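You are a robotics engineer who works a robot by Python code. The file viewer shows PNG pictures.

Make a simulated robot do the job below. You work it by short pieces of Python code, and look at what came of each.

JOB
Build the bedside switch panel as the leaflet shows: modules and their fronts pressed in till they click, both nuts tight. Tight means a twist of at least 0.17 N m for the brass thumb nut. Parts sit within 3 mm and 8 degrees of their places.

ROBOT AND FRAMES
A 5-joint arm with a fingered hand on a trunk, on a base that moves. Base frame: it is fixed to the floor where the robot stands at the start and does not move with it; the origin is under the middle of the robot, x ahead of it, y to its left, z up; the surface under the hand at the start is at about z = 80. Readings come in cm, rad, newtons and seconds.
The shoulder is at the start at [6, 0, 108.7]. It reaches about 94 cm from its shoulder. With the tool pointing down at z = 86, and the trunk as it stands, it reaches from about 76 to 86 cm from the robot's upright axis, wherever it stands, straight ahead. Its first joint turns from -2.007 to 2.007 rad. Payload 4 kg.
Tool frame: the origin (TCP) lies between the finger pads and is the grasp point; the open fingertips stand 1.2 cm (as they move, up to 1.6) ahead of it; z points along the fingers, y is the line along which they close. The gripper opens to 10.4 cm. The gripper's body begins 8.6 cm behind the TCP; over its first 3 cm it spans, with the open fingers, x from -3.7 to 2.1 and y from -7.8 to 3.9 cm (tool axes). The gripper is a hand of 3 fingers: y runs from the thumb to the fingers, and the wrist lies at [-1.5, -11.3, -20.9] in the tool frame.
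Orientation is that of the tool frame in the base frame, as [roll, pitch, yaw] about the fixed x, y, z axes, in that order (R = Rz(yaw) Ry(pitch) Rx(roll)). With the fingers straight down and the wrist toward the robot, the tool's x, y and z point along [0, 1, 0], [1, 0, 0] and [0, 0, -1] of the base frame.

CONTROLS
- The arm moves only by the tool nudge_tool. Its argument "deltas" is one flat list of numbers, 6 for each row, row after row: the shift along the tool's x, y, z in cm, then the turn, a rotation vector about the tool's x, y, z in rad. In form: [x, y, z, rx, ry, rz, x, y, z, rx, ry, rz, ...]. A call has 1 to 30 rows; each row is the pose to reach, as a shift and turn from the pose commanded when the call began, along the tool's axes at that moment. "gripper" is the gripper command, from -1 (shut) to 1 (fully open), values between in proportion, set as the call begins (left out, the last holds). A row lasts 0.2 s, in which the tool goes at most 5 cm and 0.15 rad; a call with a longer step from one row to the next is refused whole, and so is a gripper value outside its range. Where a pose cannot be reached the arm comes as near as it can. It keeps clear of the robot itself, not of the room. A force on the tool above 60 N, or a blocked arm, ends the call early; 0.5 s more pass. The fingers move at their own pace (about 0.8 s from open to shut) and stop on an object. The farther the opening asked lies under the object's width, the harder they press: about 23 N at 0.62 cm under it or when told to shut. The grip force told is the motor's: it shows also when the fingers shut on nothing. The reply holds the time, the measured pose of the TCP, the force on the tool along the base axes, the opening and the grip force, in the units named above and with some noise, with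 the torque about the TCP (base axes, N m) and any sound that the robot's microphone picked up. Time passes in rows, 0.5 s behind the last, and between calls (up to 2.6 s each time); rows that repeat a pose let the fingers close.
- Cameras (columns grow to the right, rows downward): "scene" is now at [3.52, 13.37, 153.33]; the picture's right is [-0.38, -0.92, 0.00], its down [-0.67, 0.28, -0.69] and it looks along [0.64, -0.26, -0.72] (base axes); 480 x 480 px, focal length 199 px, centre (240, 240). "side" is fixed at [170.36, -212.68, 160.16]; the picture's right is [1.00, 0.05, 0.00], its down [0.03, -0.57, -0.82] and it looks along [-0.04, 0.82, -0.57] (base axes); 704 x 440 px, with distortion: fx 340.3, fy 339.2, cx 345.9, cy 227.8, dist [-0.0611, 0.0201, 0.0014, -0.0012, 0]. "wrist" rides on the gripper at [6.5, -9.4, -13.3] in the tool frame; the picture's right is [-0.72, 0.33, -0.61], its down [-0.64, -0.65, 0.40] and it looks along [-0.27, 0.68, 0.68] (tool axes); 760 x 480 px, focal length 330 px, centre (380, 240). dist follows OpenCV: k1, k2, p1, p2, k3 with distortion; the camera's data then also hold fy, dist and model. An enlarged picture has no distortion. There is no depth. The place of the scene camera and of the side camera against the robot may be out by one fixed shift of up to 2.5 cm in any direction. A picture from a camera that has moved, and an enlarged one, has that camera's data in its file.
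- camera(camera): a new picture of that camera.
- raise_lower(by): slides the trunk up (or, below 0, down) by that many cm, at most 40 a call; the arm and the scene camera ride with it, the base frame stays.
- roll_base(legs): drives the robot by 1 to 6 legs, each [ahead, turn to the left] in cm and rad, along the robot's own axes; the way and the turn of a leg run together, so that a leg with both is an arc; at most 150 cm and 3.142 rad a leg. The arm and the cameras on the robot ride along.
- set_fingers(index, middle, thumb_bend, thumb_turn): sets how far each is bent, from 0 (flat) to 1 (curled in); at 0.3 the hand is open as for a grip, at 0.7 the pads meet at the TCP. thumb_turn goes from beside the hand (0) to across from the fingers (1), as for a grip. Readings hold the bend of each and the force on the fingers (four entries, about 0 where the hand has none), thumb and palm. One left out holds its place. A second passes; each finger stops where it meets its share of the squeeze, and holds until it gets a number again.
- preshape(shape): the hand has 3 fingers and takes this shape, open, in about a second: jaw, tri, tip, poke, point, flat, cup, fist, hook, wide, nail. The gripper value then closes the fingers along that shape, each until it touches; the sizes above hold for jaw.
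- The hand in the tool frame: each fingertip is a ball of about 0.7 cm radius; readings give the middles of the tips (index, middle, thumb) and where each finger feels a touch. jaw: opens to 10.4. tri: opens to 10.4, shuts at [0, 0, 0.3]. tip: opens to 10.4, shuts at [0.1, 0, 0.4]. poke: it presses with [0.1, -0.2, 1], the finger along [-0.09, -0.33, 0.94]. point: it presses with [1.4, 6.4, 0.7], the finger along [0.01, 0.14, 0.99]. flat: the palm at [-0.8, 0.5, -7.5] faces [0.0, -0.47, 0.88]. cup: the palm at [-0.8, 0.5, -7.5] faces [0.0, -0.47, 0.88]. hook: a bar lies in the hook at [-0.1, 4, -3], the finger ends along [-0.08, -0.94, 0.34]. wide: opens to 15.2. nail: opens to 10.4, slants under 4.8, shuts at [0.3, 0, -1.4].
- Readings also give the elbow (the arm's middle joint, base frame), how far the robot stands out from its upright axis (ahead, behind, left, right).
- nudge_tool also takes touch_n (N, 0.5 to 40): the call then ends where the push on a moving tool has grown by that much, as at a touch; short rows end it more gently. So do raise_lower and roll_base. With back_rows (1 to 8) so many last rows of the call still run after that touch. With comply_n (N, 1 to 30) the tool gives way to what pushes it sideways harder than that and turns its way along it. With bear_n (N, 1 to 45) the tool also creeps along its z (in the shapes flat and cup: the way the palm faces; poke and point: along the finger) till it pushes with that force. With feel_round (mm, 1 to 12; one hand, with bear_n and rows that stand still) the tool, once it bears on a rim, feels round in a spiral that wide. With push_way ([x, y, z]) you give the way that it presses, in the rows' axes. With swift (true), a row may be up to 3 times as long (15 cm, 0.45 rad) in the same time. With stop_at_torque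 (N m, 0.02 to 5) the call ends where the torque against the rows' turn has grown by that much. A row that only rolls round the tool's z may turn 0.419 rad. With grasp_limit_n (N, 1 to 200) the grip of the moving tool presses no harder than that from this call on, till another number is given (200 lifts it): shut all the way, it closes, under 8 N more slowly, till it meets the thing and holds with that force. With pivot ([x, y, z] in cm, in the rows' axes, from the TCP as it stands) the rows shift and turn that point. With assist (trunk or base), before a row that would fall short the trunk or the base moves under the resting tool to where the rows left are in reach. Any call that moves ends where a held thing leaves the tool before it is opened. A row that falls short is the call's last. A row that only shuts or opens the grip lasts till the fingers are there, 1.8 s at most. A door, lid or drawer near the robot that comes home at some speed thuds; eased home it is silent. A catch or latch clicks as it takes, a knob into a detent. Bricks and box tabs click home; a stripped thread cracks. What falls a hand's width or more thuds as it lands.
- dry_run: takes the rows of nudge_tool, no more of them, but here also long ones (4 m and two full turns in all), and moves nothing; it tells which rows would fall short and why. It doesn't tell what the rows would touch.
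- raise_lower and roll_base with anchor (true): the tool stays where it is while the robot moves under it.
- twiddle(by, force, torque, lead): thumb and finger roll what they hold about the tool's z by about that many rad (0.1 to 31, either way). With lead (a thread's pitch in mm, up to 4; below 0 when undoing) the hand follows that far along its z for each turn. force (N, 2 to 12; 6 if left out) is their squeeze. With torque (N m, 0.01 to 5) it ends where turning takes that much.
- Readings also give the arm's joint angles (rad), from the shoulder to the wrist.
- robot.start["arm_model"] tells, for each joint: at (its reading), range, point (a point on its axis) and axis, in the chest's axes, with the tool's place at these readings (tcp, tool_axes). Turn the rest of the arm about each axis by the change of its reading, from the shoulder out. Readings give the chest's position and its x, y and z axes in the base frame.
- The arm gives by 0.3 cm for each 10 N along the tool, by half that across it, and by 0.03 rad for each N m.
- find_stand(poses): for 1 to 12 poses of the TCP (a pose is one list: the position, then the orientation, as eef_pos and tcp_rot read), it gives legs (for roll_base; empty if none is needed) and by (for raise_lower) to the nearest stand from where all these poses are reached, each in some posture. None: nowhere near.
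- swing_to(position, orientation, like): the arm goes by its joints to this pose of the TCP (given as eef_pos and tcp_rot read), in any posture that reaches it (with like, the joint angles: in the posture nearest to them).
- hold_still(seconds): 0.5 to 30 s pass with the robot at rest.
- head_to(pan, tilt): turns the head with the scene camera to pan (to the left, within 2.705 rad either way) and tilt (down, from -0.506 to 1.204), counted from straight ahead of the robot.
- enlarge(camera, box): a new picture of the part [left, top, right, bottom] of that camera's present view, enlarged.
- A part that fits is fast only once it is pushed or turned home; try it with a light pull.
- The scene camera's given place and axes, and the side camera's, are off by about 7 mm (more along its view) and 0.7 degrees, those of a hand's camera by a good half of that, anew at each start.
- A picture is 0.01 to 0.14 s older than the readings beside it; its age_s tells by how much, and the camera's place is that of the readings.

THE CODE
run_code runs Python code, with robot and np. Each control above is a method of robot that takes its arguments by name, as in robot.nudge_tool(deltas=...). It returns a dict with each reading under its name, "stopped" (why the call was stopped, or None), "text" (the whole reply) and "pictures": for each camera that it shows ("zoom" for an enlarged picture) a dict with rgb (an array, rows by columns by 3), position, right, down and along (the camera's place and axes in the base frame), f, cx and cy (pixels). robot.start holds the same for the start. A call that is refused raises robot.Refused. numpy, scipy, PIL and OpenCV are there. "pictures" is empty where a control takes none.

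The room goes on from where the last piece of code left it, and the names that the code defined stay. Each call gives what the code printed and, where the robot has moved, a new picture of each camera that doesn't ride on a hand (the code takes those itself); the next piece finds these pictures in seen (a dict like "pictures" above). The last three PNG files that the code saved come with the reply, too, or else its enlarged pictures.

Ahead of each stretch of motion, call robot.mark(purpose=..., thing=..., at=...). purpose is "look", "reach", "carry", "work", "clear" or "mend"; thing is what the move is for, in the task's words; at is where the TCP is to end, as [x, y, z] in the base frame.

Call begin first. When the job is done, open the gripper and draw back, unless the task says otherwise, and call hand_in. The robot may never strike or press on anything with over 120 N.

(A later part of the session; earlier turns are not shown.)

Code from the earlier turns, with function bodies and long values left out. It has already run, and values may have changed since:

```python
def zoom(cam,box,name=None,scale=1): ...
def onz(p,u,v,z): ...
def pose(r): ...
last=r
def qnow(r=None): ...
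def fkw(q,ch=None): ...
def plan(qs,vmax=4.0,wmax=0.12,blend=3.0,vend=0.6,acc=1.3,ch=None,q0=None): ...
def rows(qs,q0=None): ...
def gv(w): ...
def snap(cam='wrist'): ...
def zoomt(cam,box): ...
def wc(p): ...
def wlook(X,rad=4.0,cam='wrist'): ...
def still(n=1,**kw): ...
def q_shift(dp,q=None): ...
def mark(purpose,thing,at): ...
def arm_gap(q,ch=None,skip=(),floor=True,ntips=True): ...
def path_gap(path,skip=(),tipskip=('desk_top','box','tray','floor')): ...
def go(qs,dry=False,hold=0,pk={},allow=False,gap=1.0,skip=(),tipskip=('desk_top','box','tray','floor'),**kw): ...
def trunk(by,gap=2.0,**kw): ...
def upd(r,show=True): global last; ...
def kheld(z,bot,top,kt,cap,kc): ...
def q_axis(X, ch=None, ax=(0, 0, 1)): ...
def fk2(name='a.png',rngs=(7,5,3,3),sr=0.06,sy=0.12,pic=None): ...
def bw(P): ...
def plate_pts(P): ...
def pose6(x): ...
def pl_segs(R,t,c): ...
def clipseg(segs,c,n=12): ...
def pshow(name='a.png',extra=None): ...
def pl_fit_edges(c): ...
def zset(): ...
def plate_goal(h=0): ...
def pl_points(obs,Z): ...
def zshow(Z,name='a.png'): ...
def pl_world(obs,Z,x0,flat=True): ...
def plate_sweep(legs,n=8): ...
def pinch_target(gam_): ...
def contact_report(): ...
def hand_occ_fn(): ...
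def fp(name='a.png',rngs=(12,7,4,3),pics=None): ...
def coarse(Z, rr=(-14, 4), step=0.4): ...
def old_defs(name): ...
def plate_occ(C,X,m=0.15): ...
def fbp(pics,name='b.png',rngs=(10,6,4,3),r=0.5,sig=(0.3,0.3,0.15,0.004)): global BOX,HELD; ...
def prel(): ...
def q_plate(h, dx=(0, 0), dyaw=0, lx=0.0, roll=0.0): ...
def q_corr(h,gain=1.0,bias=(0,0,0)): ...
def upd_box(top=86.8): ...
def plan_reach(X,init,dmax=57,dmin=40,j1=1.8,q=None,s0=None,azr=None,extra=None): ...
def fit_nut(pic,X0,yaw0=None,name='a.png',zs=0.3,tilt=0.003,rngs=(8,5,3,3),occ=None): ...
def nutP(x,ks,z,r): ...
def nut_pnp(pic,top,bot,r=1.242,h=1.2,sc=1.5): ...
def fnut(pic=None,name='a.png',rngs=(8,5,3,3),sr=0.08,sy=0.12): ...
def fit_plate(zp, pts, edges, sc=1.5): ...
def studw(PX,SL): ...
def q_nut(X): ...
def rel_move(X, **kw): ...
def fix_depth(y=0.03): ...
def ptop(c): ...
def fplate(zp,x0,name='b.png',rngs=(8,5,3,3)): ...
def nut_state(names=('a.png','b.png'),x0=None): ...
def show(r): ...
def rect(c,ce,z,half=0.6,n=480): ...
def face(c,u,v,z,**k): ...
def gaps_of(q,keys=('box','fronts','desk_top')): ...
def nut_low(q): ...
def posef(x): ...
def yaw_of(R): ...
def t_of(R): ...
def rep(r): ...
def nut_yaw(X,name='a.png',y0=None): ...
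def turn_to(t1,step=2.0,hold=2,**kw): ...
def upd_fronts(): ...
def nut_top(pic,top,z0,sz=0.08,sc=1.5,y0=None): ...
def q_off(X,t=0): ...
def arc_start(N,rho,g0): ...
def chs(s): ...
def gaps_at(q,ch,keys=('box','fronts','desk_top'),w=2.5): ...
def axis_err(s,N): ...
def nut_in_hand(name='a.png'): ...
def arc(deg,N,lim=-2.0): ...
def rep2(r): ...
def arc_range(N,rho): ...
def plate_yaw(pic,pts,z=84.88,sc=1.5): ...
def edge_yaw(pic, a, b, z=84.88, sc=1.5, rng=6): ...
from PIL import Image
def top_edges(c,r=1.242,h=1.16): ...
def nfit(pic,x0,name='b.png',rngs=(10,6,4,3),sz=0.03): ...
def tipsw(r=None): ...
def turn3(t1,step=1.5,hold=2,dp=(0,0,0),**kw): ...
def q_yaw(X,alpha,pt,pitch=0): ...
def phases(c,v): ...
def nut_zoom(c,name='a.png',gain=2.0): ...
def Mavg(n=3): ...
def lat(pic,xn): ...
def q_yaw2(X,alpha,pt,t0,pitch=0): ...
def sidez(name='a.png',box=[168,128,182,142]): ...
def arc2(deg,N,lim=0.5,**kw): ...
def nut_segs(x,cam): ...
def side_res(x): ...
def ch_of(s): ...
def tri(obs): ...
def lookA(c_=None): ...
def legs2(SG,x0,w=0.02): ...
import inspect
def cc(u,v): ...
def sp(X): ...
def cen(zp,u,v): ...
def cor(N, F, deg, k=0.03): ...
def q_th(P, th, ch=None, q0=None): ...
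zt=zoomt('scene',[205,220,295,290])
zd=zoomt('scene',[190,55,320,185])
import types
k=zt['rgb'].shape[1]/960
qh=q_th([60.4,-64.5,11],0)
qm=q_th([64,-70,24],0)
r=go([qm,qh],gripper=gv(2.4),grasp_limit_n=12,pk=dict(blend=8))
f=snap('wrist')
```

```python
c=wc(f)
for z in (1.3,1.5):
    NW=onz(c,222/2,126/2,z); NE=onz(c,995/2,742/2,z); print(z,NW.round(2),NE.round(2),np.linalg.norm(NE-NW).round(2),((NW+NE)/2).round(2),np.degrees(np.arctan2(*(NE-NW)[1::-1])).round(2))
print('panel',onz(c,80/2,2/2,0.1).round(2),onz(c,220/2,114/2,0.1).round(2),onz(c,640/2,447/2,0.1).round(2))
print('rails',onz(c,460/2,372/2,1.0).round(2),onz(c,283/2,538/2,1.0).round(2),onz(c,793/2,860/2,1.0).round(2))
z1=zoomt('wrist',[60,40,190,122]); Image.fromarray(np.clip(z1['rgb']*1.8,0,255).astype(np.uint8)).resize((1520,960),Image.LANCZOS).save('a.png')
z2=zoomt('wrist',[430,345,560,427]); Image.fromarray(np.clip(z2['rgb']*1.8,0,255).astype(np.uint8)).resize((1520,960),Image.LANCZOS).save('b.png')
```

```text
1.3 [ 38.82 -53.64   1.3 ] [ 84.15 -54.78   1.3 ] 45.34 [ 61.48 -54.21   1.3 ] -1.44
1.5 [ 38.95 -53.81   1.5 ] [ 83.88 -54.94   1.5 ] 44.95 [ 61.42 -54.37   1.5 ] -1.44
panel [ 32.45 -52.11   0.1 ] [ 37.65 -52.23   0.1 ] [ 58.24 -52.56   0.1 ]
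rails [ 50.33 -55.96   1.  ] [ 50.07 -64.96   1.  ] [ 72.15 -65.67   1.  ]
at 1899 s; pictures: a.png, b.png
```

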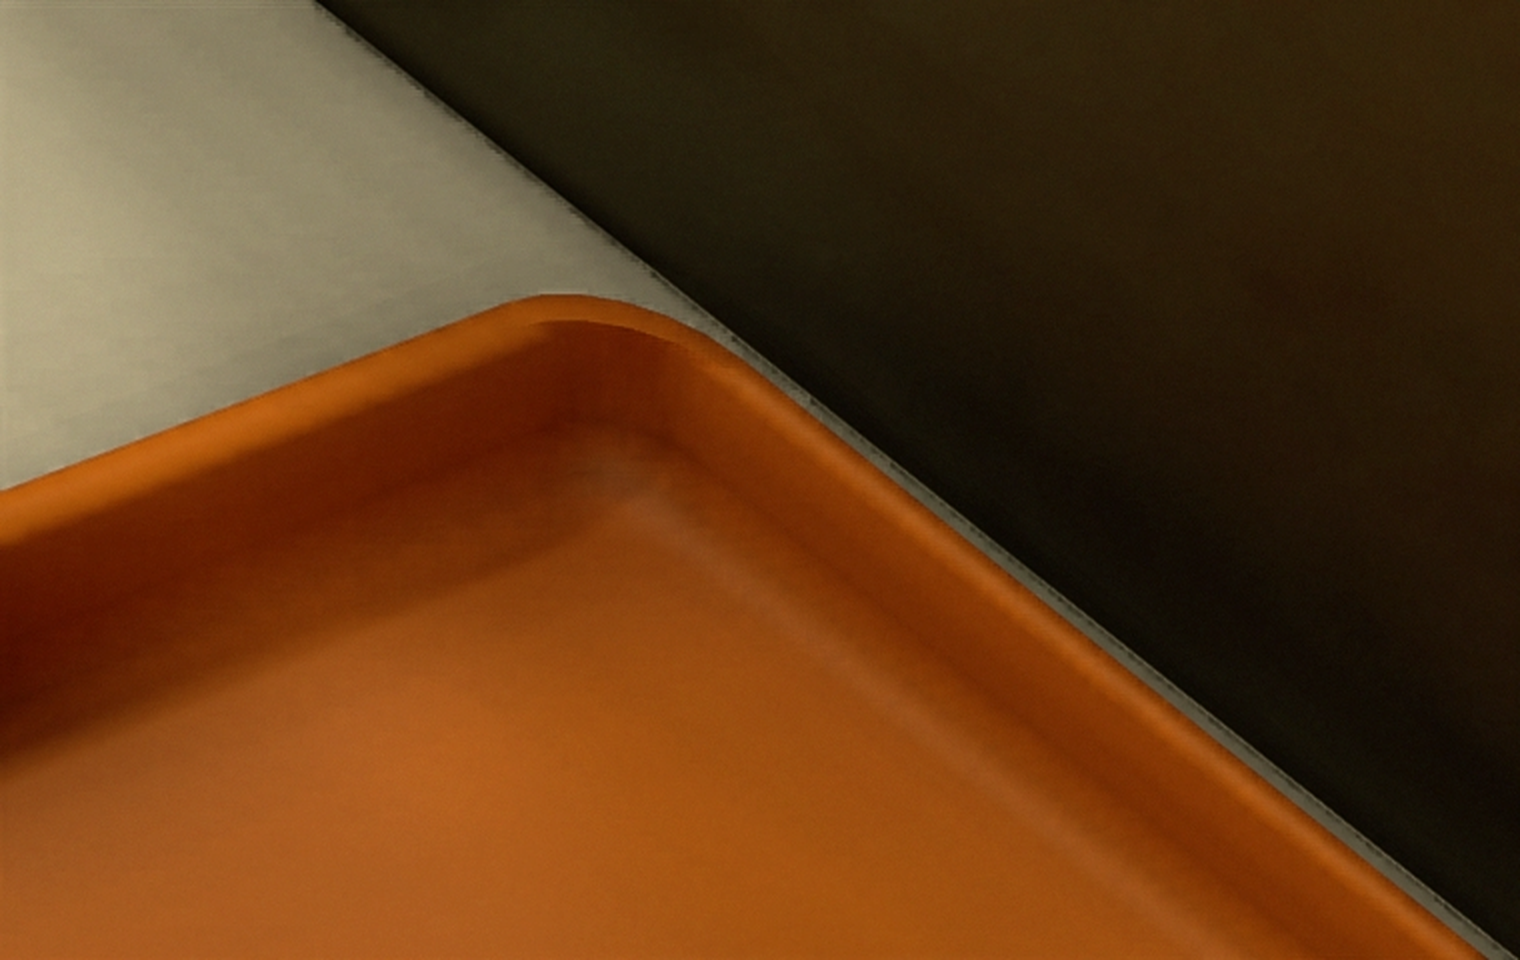

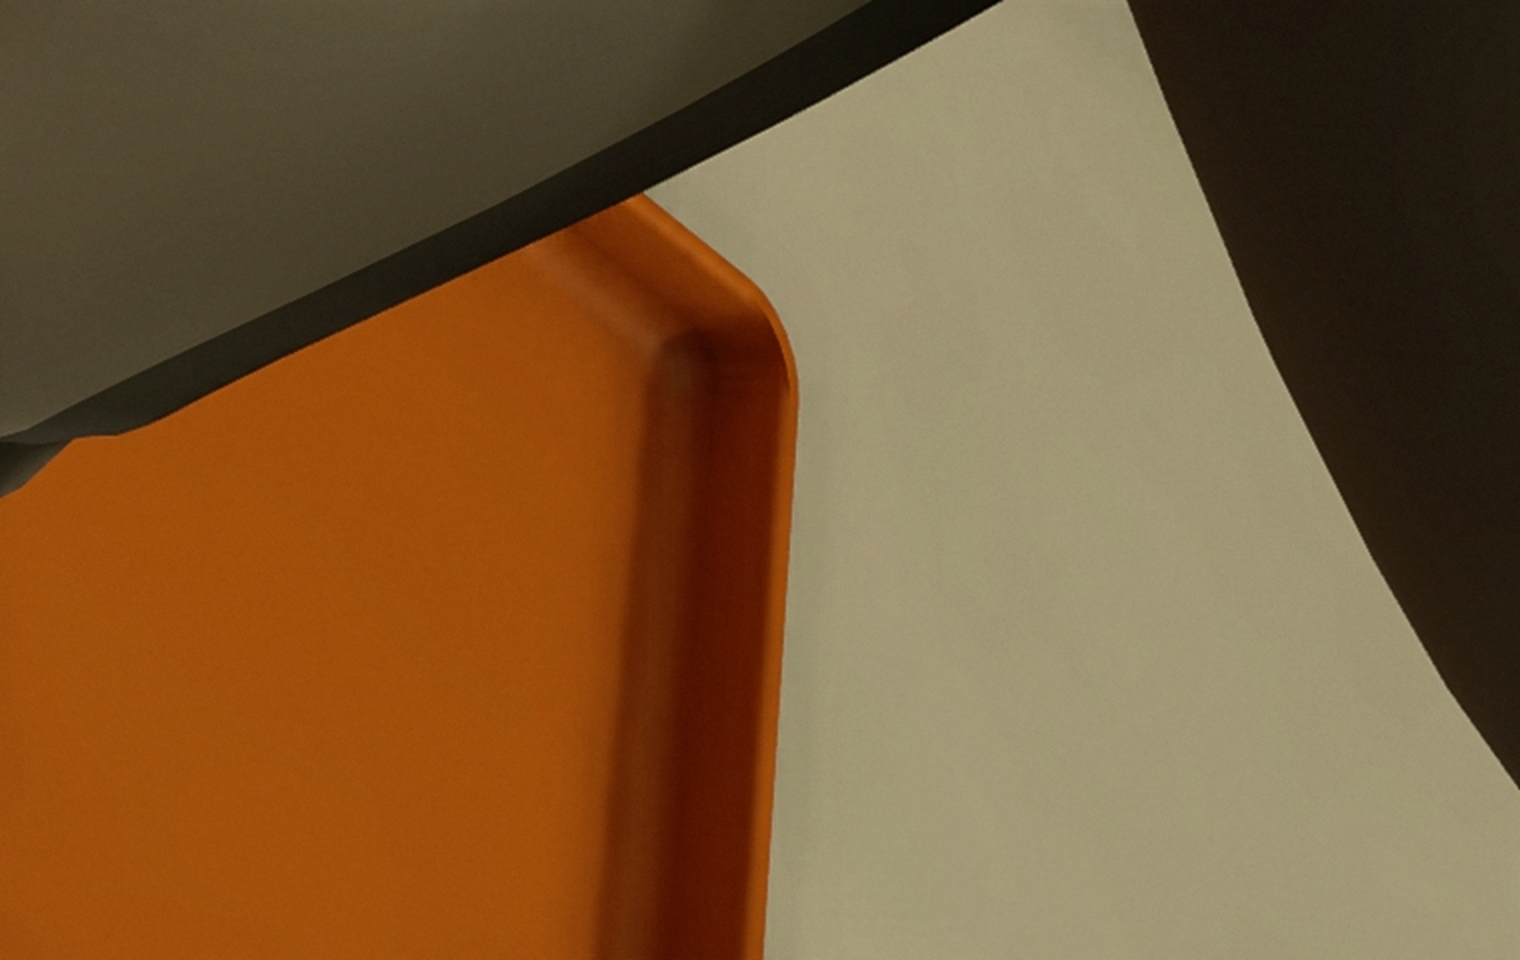

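```python
path=plan([q_th([61.1,-61.3,5],0),q_th([61.1,-61.3,2.4],0)],vmax=2.0)+[q_th([61.1,-61.3,z],0) for z in np.arange(2.2,1.0,-0.2)]
print(path_gap(path,skip=('tray',)))
assert 'every row is in reach' in robot.dry_run(deltas=rows(path))['text']
r=upd(robot.nudge_tool(deltas=rows(path),touch_n=3)); rep2(r); print(tipsw().round(2))
assert r['stopped'] and pose(r)[0][2]<2.2
last['stopped']=None
mark('mend','tray',[60.9,-68.8,1.6])
u=np.array([np.cos(np.radians(88.5)),np.sin(np.radians(88.5)),0])
path=[q_shift(-u*d) for d in (0,0,0.3,0.9,1.8,2.8,3.8,4.8,5.8,6.6,7.2,7.5)]
r=upd(robot.nudge_tool(deltas=rows(path),bear_n=5)); rep2(r); print(r['text'][-300:])
f=snap('wrist'); Image.fromarray(np.clip(f['rgb']*1.5,0,255).astype(np.uint8)).resize((1520,960),Image.LANCZOS).save('a.png')
```

```text
(3.3, 'floor', 'thumbIP')
t1904 p[61.17, -61.32, 1.48] F[0.4, -0.3, -0.7] w2.36 g0 touch: [None, None, [0.3, -2.27, 1.19]] stopped: stopped in row 13: the force on the tool changed by as much as was asked; the commanded pose now lies on the r
   F [0.4, -0.3, -0.7] mean None M [0.0, 0.01, 0.0] ff [0.0, 0.1, 0.1, 0.0, 0.5, 0.1] [[0.56, 1.97, 0.41], [-1.12, 1.9, 0.4], [0.06, -2.0, 0.33]] [None, None, [0.3, -2.27, 1.19]]
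[[ 60.76 -59.31   1.07]
 [ 62.43 -59.51   1.08]
 [ 60.96 -63.31   1.15]]
t1907 p[61.03, -68.69, 1.54] F[-0.3, -1.7, 5.9] w2.65 g10 touch: [[0.96, 1.92, 1.2], None, [0.33, -2.42, 1.19]]
   F [-0.3, -1.7, 5.9] mean None M [-0.1, 0.0, 0.02] ff [1.3, 0.0, 0.0, 0.0, 4.3, 0.1] [[0.63, 1.8, 0.4], [-1.12, 1.9, 0.4], [0.0, -2.19, 0.29]] [[0.96, 1.92, 1.2], None, [0.33, -2.42, 1.19]]
k travel left (down, up): [-8.5, 90.5]
robot x, y, heading: [57.14, -132.32, 1.524]
stands out: [69.5, 28.6, 32.6, 32.6]
chest position: [57.37, -132.37, 57.17]
chest axes: [[0.0479, 0.9989, 0.0003], [-0.9989, 0.0479, -0.0001], [-0.0001, -0.0003, 1.0]]
head pan, tilt: [-0.098, 1.101]
stops so far: 2
at 1907 s; pictures: scene, side, a.png
```

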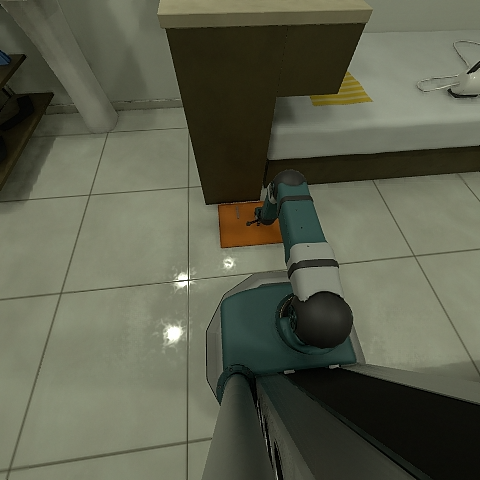

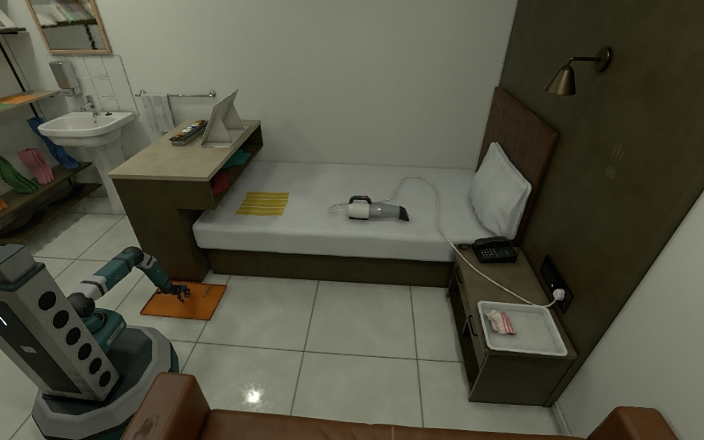

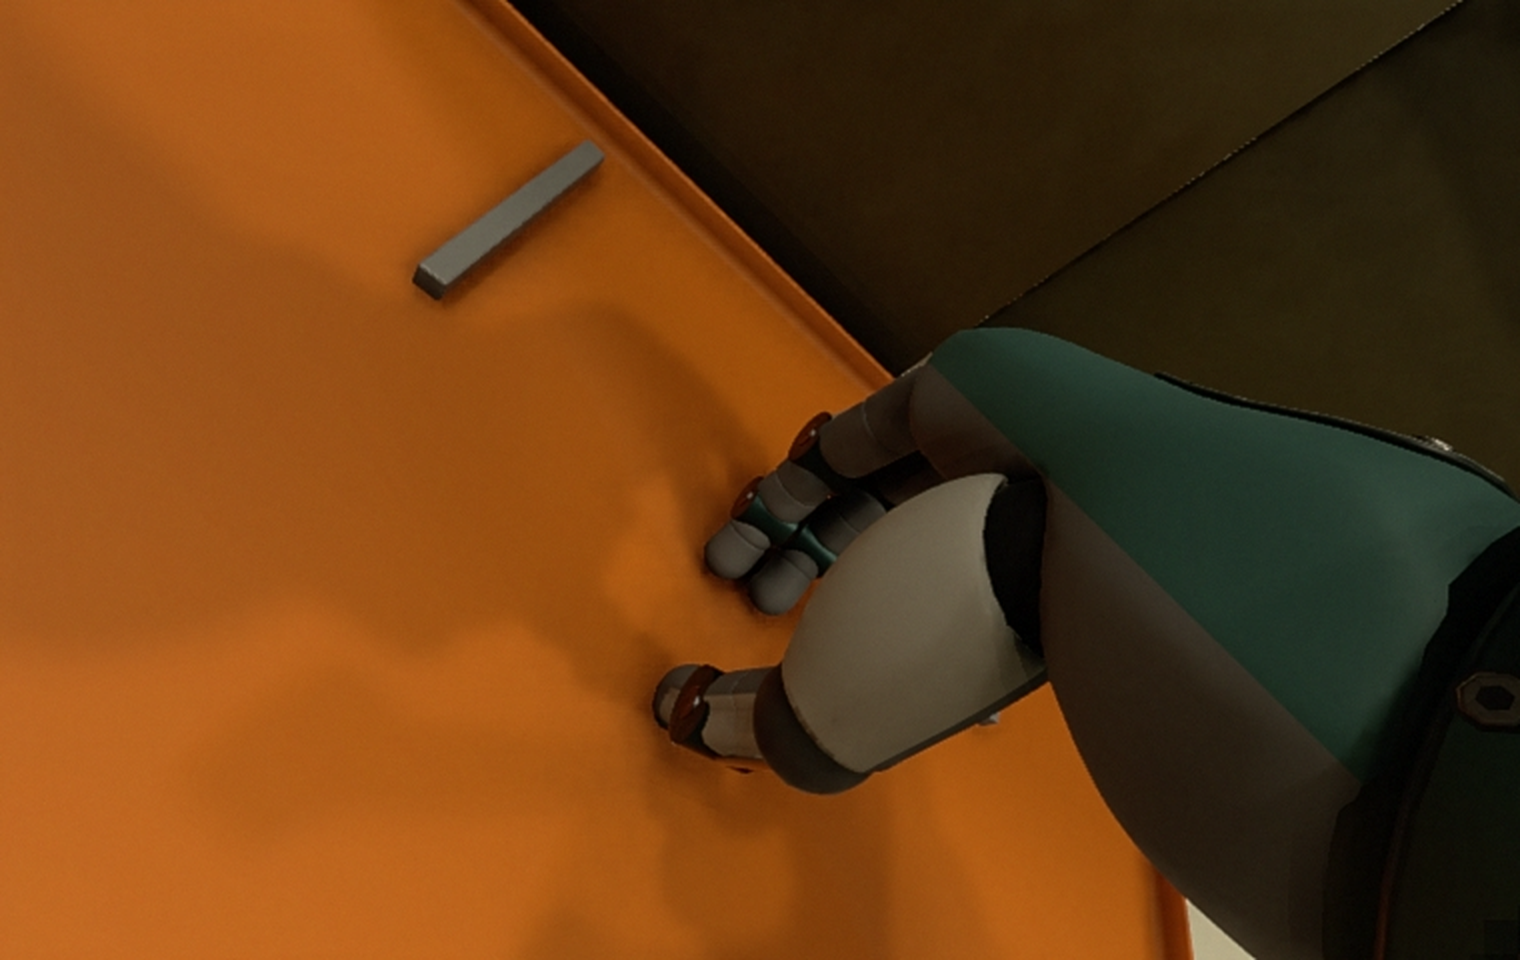

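```python
p0=fkw(qnow())[0]; print(p0)
ys_=[-68.8,-70,-72.5,-75.3,-77.6,-79,-80,-81,-82.2,-83.4,-84.6,-85.6,-86.3,-86.7]
path=[q_th([61.1+(y+61.3)*0.026,y,1.78],np.radians(-3)*min(1,(-68-y)/8)) for y in ys_]
print(path_gap(path,skip=('tray',)),arm_gap(path[-1],skip=('tray',),floor=False))
t=robot.dry_run(deltas=rows(path))['text']; assert 'every row is in reach' in t,t
r=upd(robot.nudge_tool(deltas=rows(path),touch_n=12)); rep2(r)
f=snap('wrist'); Image.fromarray(np.clip(f['rgb']*1.5,0,255).astype(np.uint8)).resize((1520,960),Image.LANCZOS).save('a.png')
```

```text
[ 61.03 -68.69   1.54]
(2.3, 'own base', 'wrist') (2.3, 'own base', 'wrist')
t1908 p[61.01, -68.74, 1.57] F[0.0, -1.1, 2.9] w2.36 g0 touch: [[0.96, 1.79, 1.23], None, [0.25, -2.31, 1.18]] stopped: stopped in row 2: the held thing left the tool; the commanded pose is now the measured one
   F [0.0, -1.1, 2.9] mean None M [-0.05, 0.01, -0.04] ff [0.6, 0.0, 0.1, 0.0, 2.3, 0.0] [[0.63, 1.87, 0.41], [-1.12, 1.9, 0.4], [-0.04, -2.0, 0.32]] [[0.96, 1.79, 1.23], None, [0.25, -2.31, 1.18]]
at 1908 s; pictures: scene, side, a.png
```

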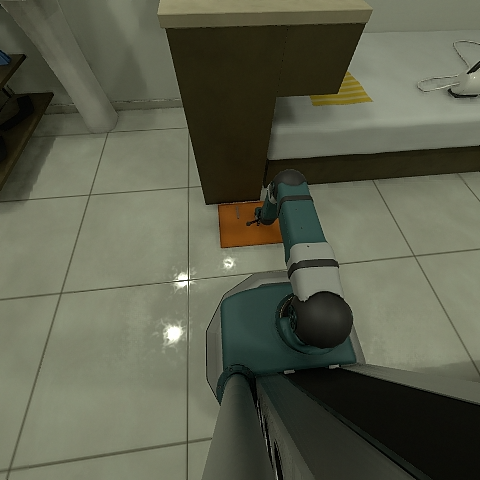

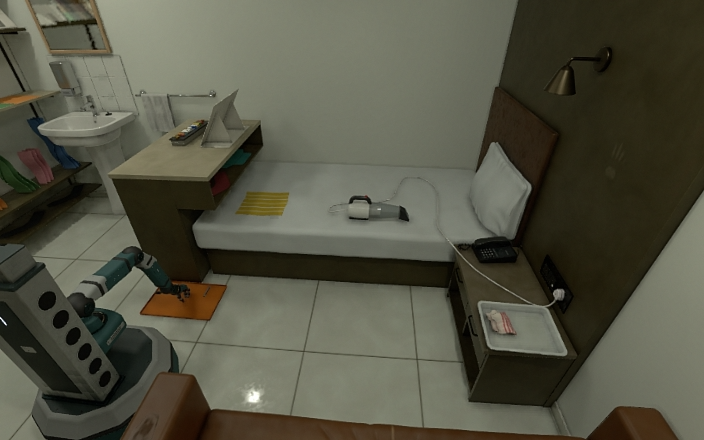

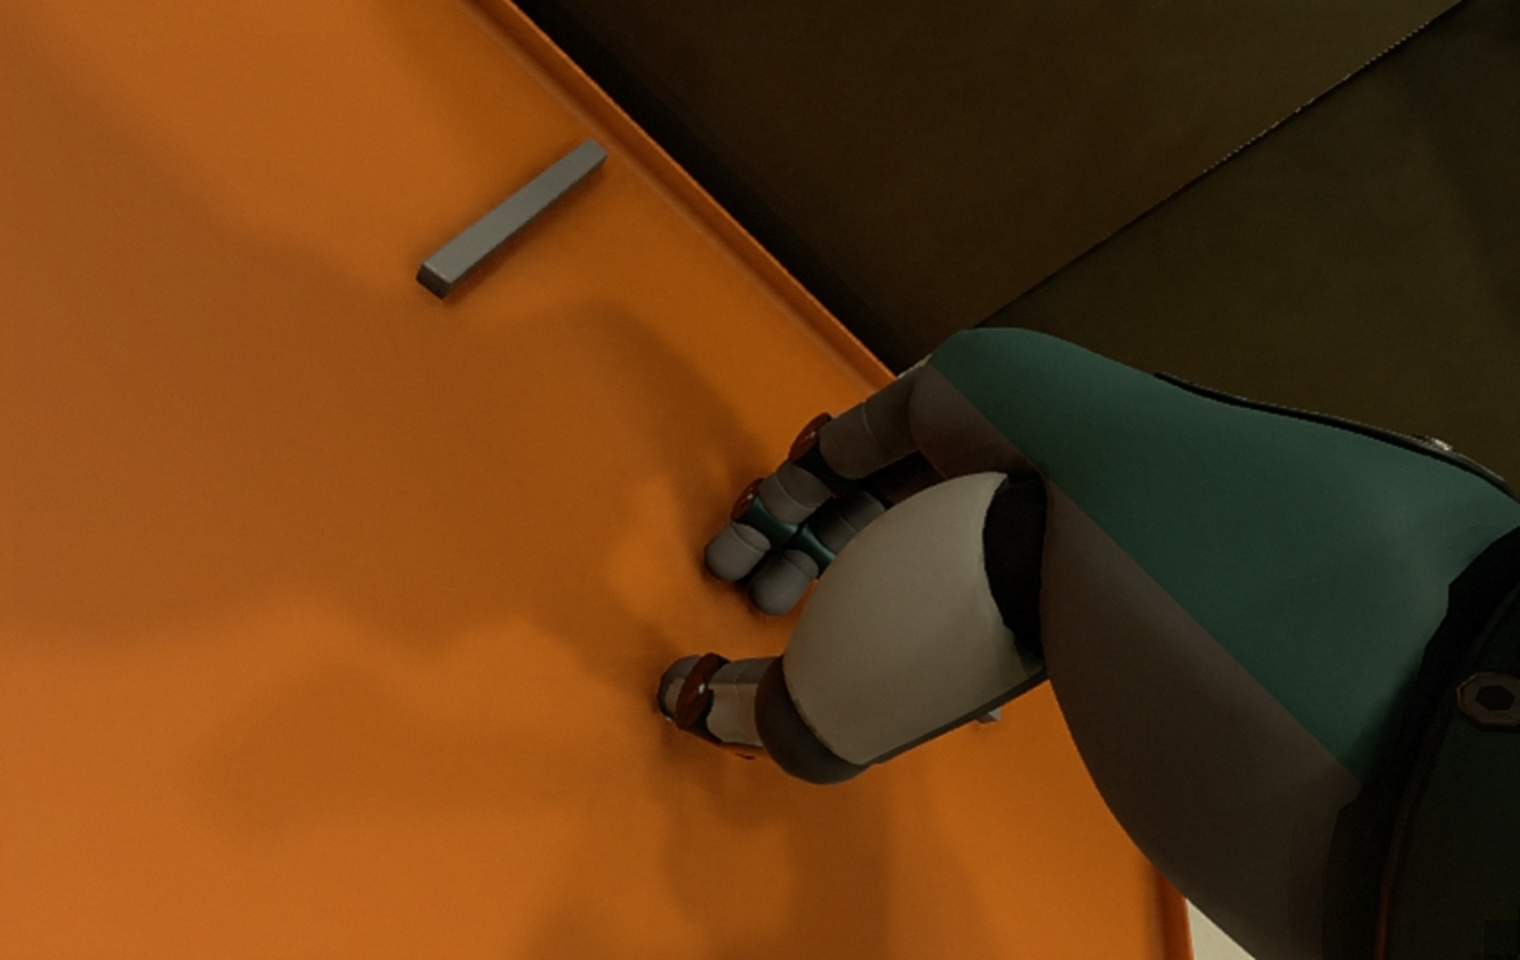

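```python
last['stopped']=None
path=[q_th([61.1+(y+61.3)*0.026,y,1.82],np.radians(-3)*min(1,(-68-y)/8)) for y in ys_]
t=robot.dry_run(deltas=rows(path))['text']; assert 'every row is in reach' in t,t
r=upd(robot.nudge_tool(deltas=rows(path),touch_n=12)); rep2(r)
f=snap('wrist'); Image.fromarray(np.clip(f['rgb']*1.5,0,255).astype(np.uint8)).resize((1520,960),Image.LANCZOS).save('a.png')
```

```text
t1916 p[60.42, -86.72, 1.89] F[-0.5, 1.4, 0.9] w2.53 g0 touch: [None, None, [-0.01, -2.77, 0.41]]
   F [-0.5, 1.4, 0.9] mean None M [0.02, -0.01, 0.02] ff [0.1, 0.0, 0.0, 0.0, 1.3, 0.0] [[0.63, 1.87, 0.41], [-1.12, 1.9, 0.4], [-0.04, -2.0, 0.32]] [None, None, [-0.01, -2.77, 0.41]]
at 1916 s; pictures: scene, side, a.png
```

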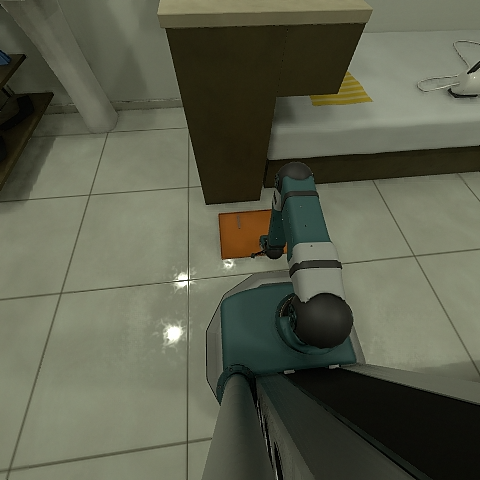

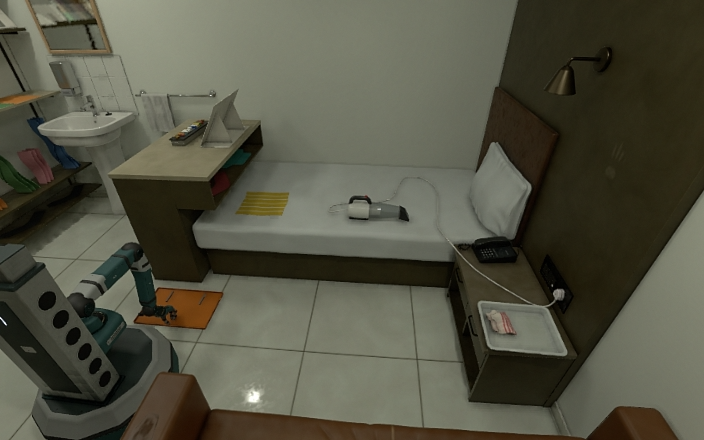

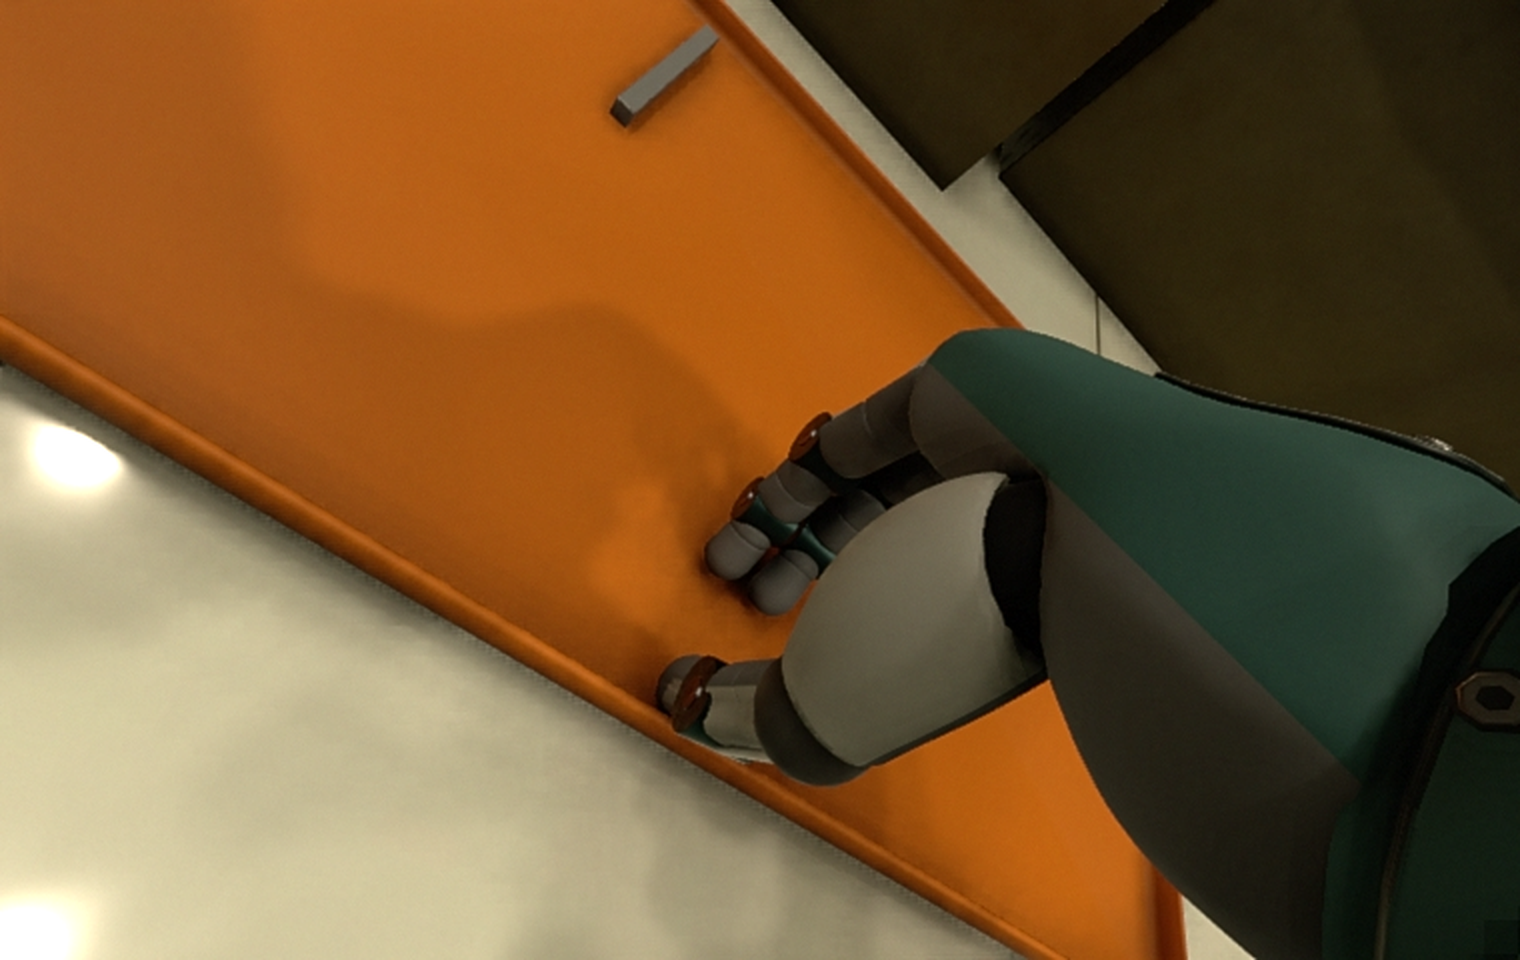

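```python
mark('reach','tray',[61.1,-61.0,1.55])
r=go([q_th([60.5,-83,5],0),q_th([61.0,-64,7.5],0),q_th([61.1,-61.3,6.0],0)],skip=('tray',),hold=1); rep2(r)
f=snap('wrist'); Image.fromarray(np.clip(f['rgb']*1.5,0,255).astype(np.uint8)).resize((1520,960),Image.LANCZOS).save('a.png')
```

```text
t1918 p[61.02, -61.28, 5.89] F[0.9, 0.0, 0.1] w2.43 g0
   F [0.9, 0.0, 0.1] mean None M [0.04, 0.0, 0.01] ff [0.0, 0.1, 0.0, 0.0, 0.0, 0.0] [[0.63, 1.87, 0.41], [-1.12, 1.9, 0.4], [-0.04, -2.0, 0.32]] None
at 1918 s; pictures: scene, side, a.png
```

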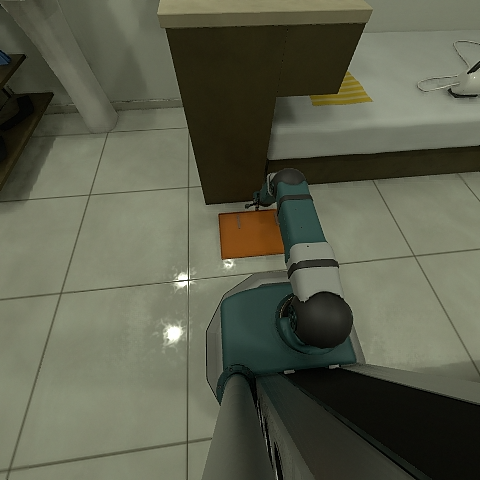

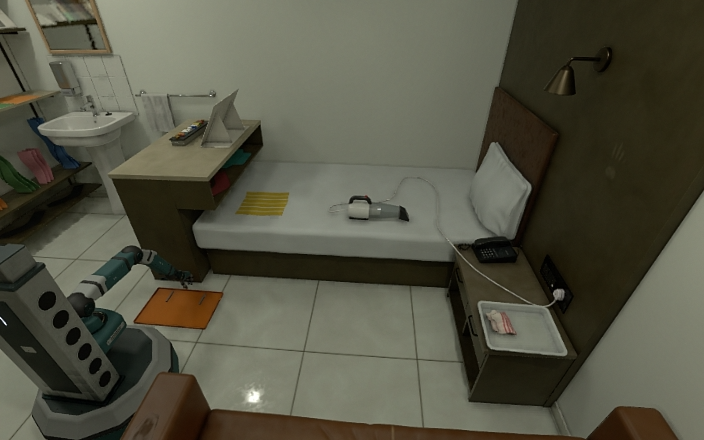

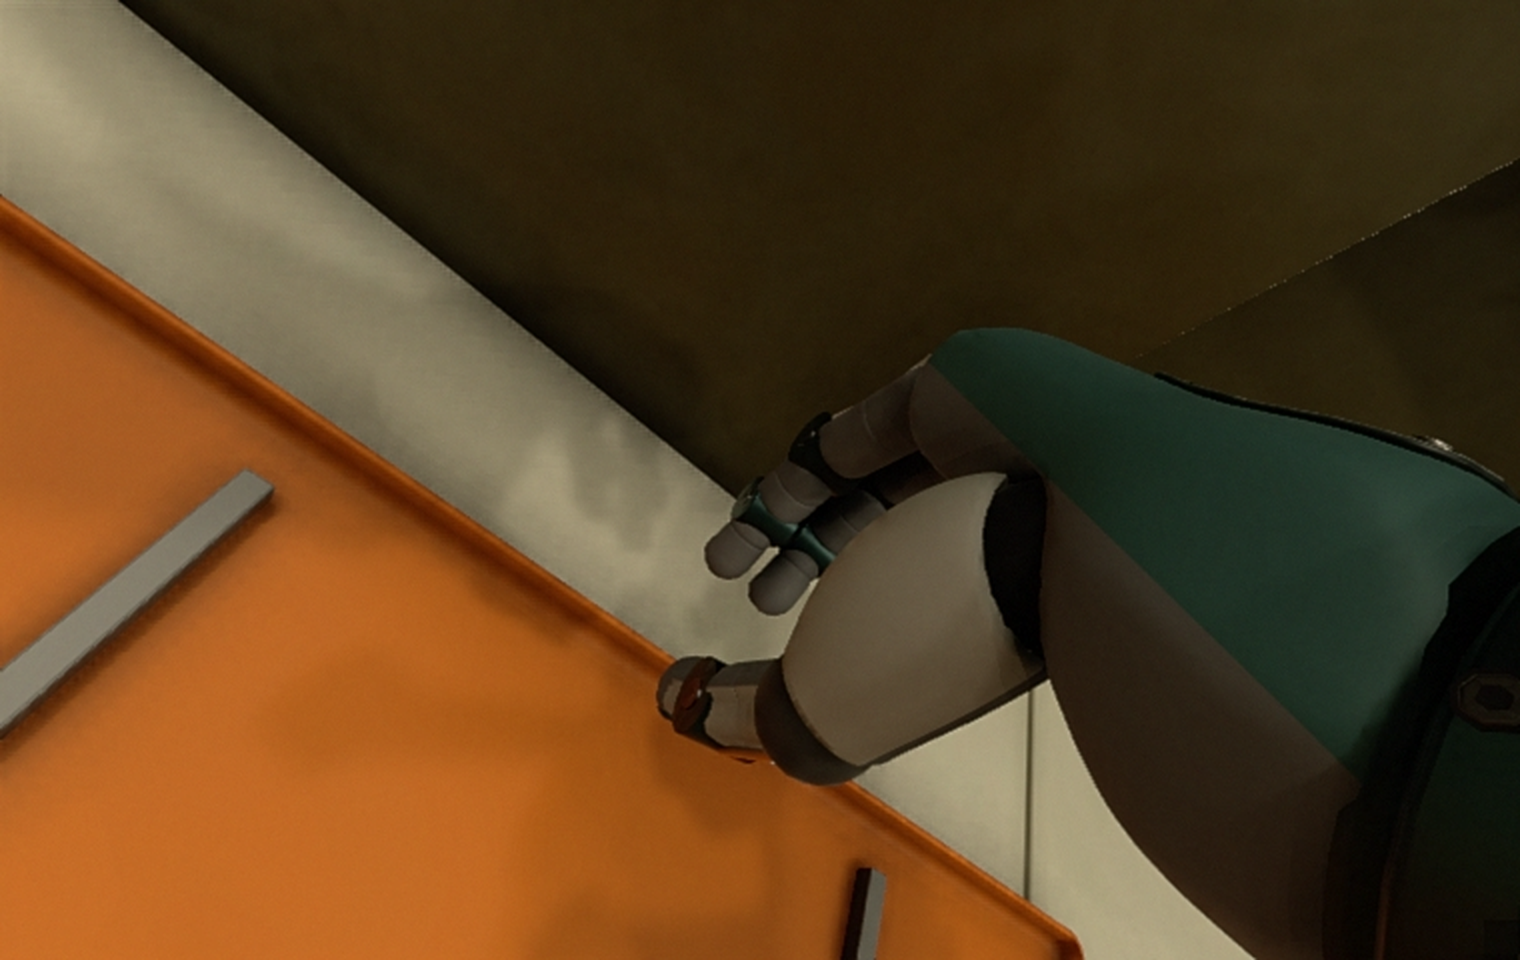

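```python
c=wc(f)
for uv in ((0,195),(330,421),(660,648),(860,785),(1060,925)): print(onz(c,uv[0]/2,uv[1]/2,1.55).round(2))
print('NE',onz(c,1083/2,940/2,1.55).round(2))
for z in (0.9,1.1): print('rails',onz(c,259/2,480/2,z).round(2),onz(c,878/2,871/2,z).round(2))
print(yaw_of(pose(last)[1]))
```

```text
[ 42.37 -60.26   1.55]
[ 50.3  -60.47   1.55]
[ 61.34 -60.8    1.55]
[ 70.38 -61.06   1.55]
[ 82.2  -61.5    1.55]
NE [ 83.8  -61.51   1.55]
rails [ 50.07 -62.49   0.9 ] [ 72.47 -63.07   0.9 ]
rails [ 50.12 -62.57   1.1 ] [ 72.27 -63.14   1.1 ]
85.66895123950125
at 1918 s; pictures: none, as the robot has not moved
```

```python
path=plan([q_th([61.27,-60.97,3.6],0),q_th([61.27,-60.97,1.6],0)],vmax=1.2,vend=0.3,blend=1.0); path+=[path[-1]]
assert 'every row is in reach' in robot.dry_run(deltas=rows(path))['text']
r=upd(robot.nudge_tool(deltas=rows(path),touch_n=3)); rep2(r); print(tipsw().round(2))
assert pose(r)[0][2]<1.8
last['stopped']=None
r=still(4,gripper=-1,grasp_limit_n=14); rep2(r); print(tipsw().round(2))
zp=wlook([61.27,-60.97,1.2],rad=4); Image.fromarray(np.clip(zp['rgb']*1.8,0,255).astype(np.uint8)).resize((1140,720),Image.LANCZOS).save('a.png')
```

```text
t1921 p[61.29, -61.0, 1.58] F[0.3, 0.0, 2.3] w2.43 g0 touch: [None, None, [0.28, -2.29, 1.15]]
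   F [0.3, 0.0, 2.3] mean None M [-0.03, 0.0, 0.03] ff [0.0, 0.0, 0.0, 0.1, 2.1, 0.1] [[0.63, 1.87, 0.41], [-1.12, 1.9, 0.4], [-0.04, -2.0, 0.32]] [None, None, [0.28, -2.29, 1.15]]
[[ 60.8  -59.09   1.17]
 [ 62.55 -59.19   1.18]
 [ 61.18 -63.     1.26]]
t1923 p[61.27, -61.01, 1.57] F[0.43, -0.09, 3.47] w0.00 g14 touch: [[0.73, 0.0, 0.54], [-1.11, 0.12, 0.43], [0.08, -0.43, 0.39]]
   F [-0.6, 2.4, 1.9] mean [0.43, -0.09, 3.47] M [-0.02, -0.02, -0.04] ff [9.9, 5.0, 0.0, 0.0, 16.0, 0.0] [[0.79, 0.39, 0.49], [-0.97, 0.59, 0.44], [-0.02, -0.78, 0.27]] [[0.73, 0.0, 0.54], [-1.11, 0.12, 0.43], [0.08, -0.43, 0.39]]
[[ 60.51 -60.56   1.08]
 [ 62.29 -60.5    1.13]
 [ 61.22 -61.79   1.3 ]]
at 1923 s; pictures: scene, side, a.png
```

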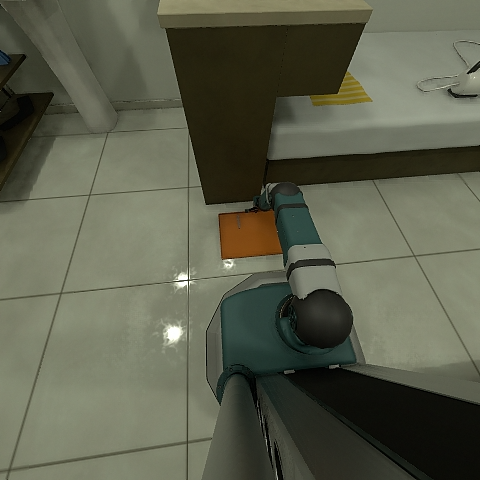

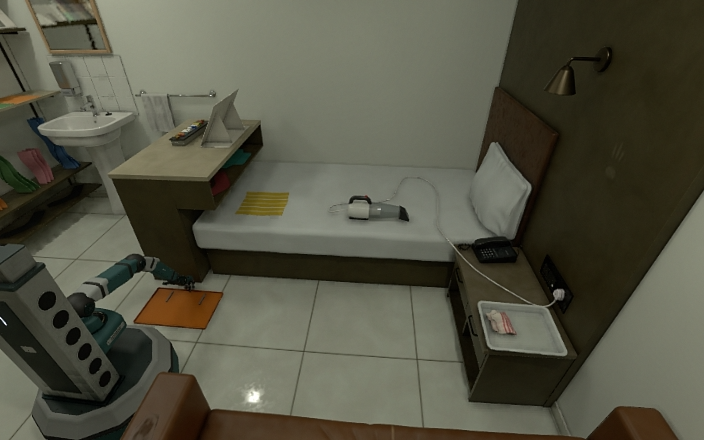

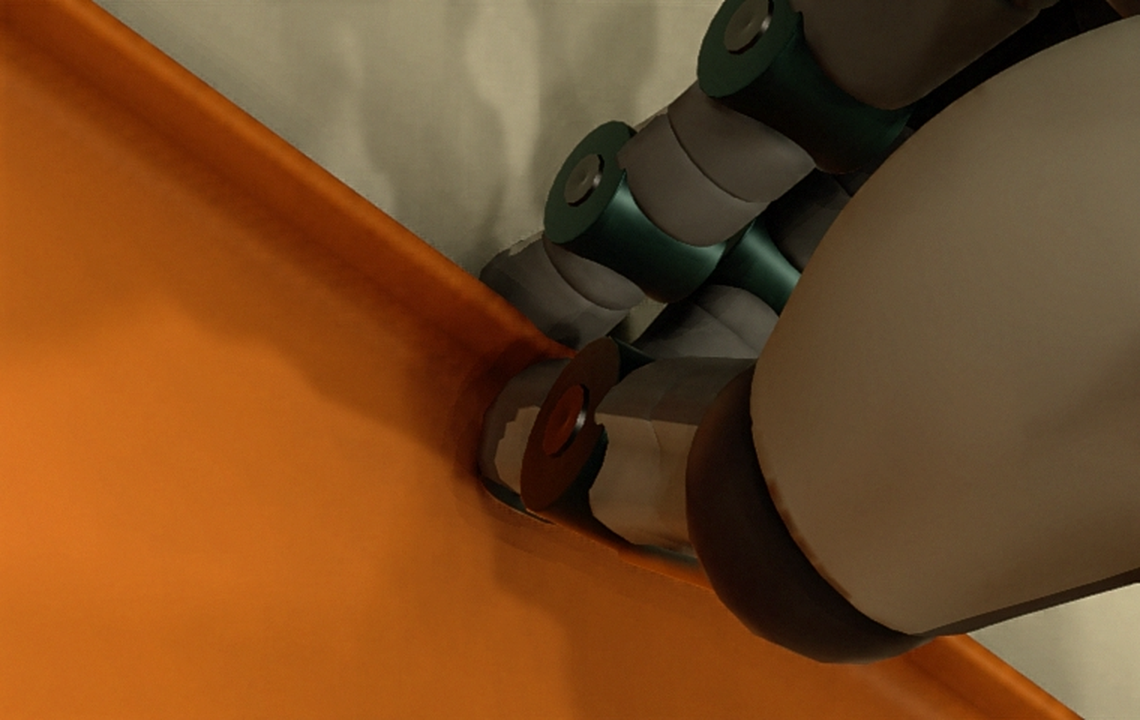

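```python
mark('carry','tray',[57,-19.9,81.5])
PG=fkw(qnow())[0].copy(); LT,HT,ZF=28.8,PG[2]-0.1,0.1
def P_lift(th): a=np.radians(th); return np.array([PG[0],PG[1]-0.5*min(1,th/10),ZF+LT*np.sin(a)+HT*np.cos(a)])
path=[q_th(P_lift(t),np.radians(t),q0=qnow()) for t in (0.5,1.5,3,4.7,6.3,7.4,8,8,8,8)]
assert 'every row is in reach' in robot.dry_run(deltas=rows(path))['text']
r=upd(robot.nudge_tool(deltas=rows(path))); rep2(r)
zp=wlook(pose(r)[0]+[0,0,-0.4],rad=4); Image.fromarray(np.clip(zp['rgb']*1.8,0,255).astype(np.uint8)).resize((1140,720),Image.LANCZOS).save('a.png')
zs=zoom('side',[125,255,235,335]); Image.fromarray(np.clip(zs['rgb']*1.6,0,255).astype(np.uint8)).resize((1056,660),Image.LANCZOS).save('b.png')
```

```text
t1925 p[61.39, -61.41, 5.42] F[0.16, 0.08, -1.96] w0.00 g14 touch: [[0.84, -0.09, 0.33], [-1.02, 0.02, 0.41], [0.08, -0.42, 0.27]]
   F [-0.2, 0.5, -2.0] mean [0.16, 0.08, -1.96] M [-0.02, 0.04, -0.03] ff [9.2, 4.2, 0.0, 0.1, 14.2, 0.1] [[0.84, 0.36, 0.37], [-1.03, 0.55, 0.42], [-0.02, -0.78, 0.27]] [[0.84, -0.09, 0.33], [-1.02, 0.02, 0.41], [0.08, -0.42, 0.27]]
at 1925 s; pictures: scene, side, a.png, b.png
```

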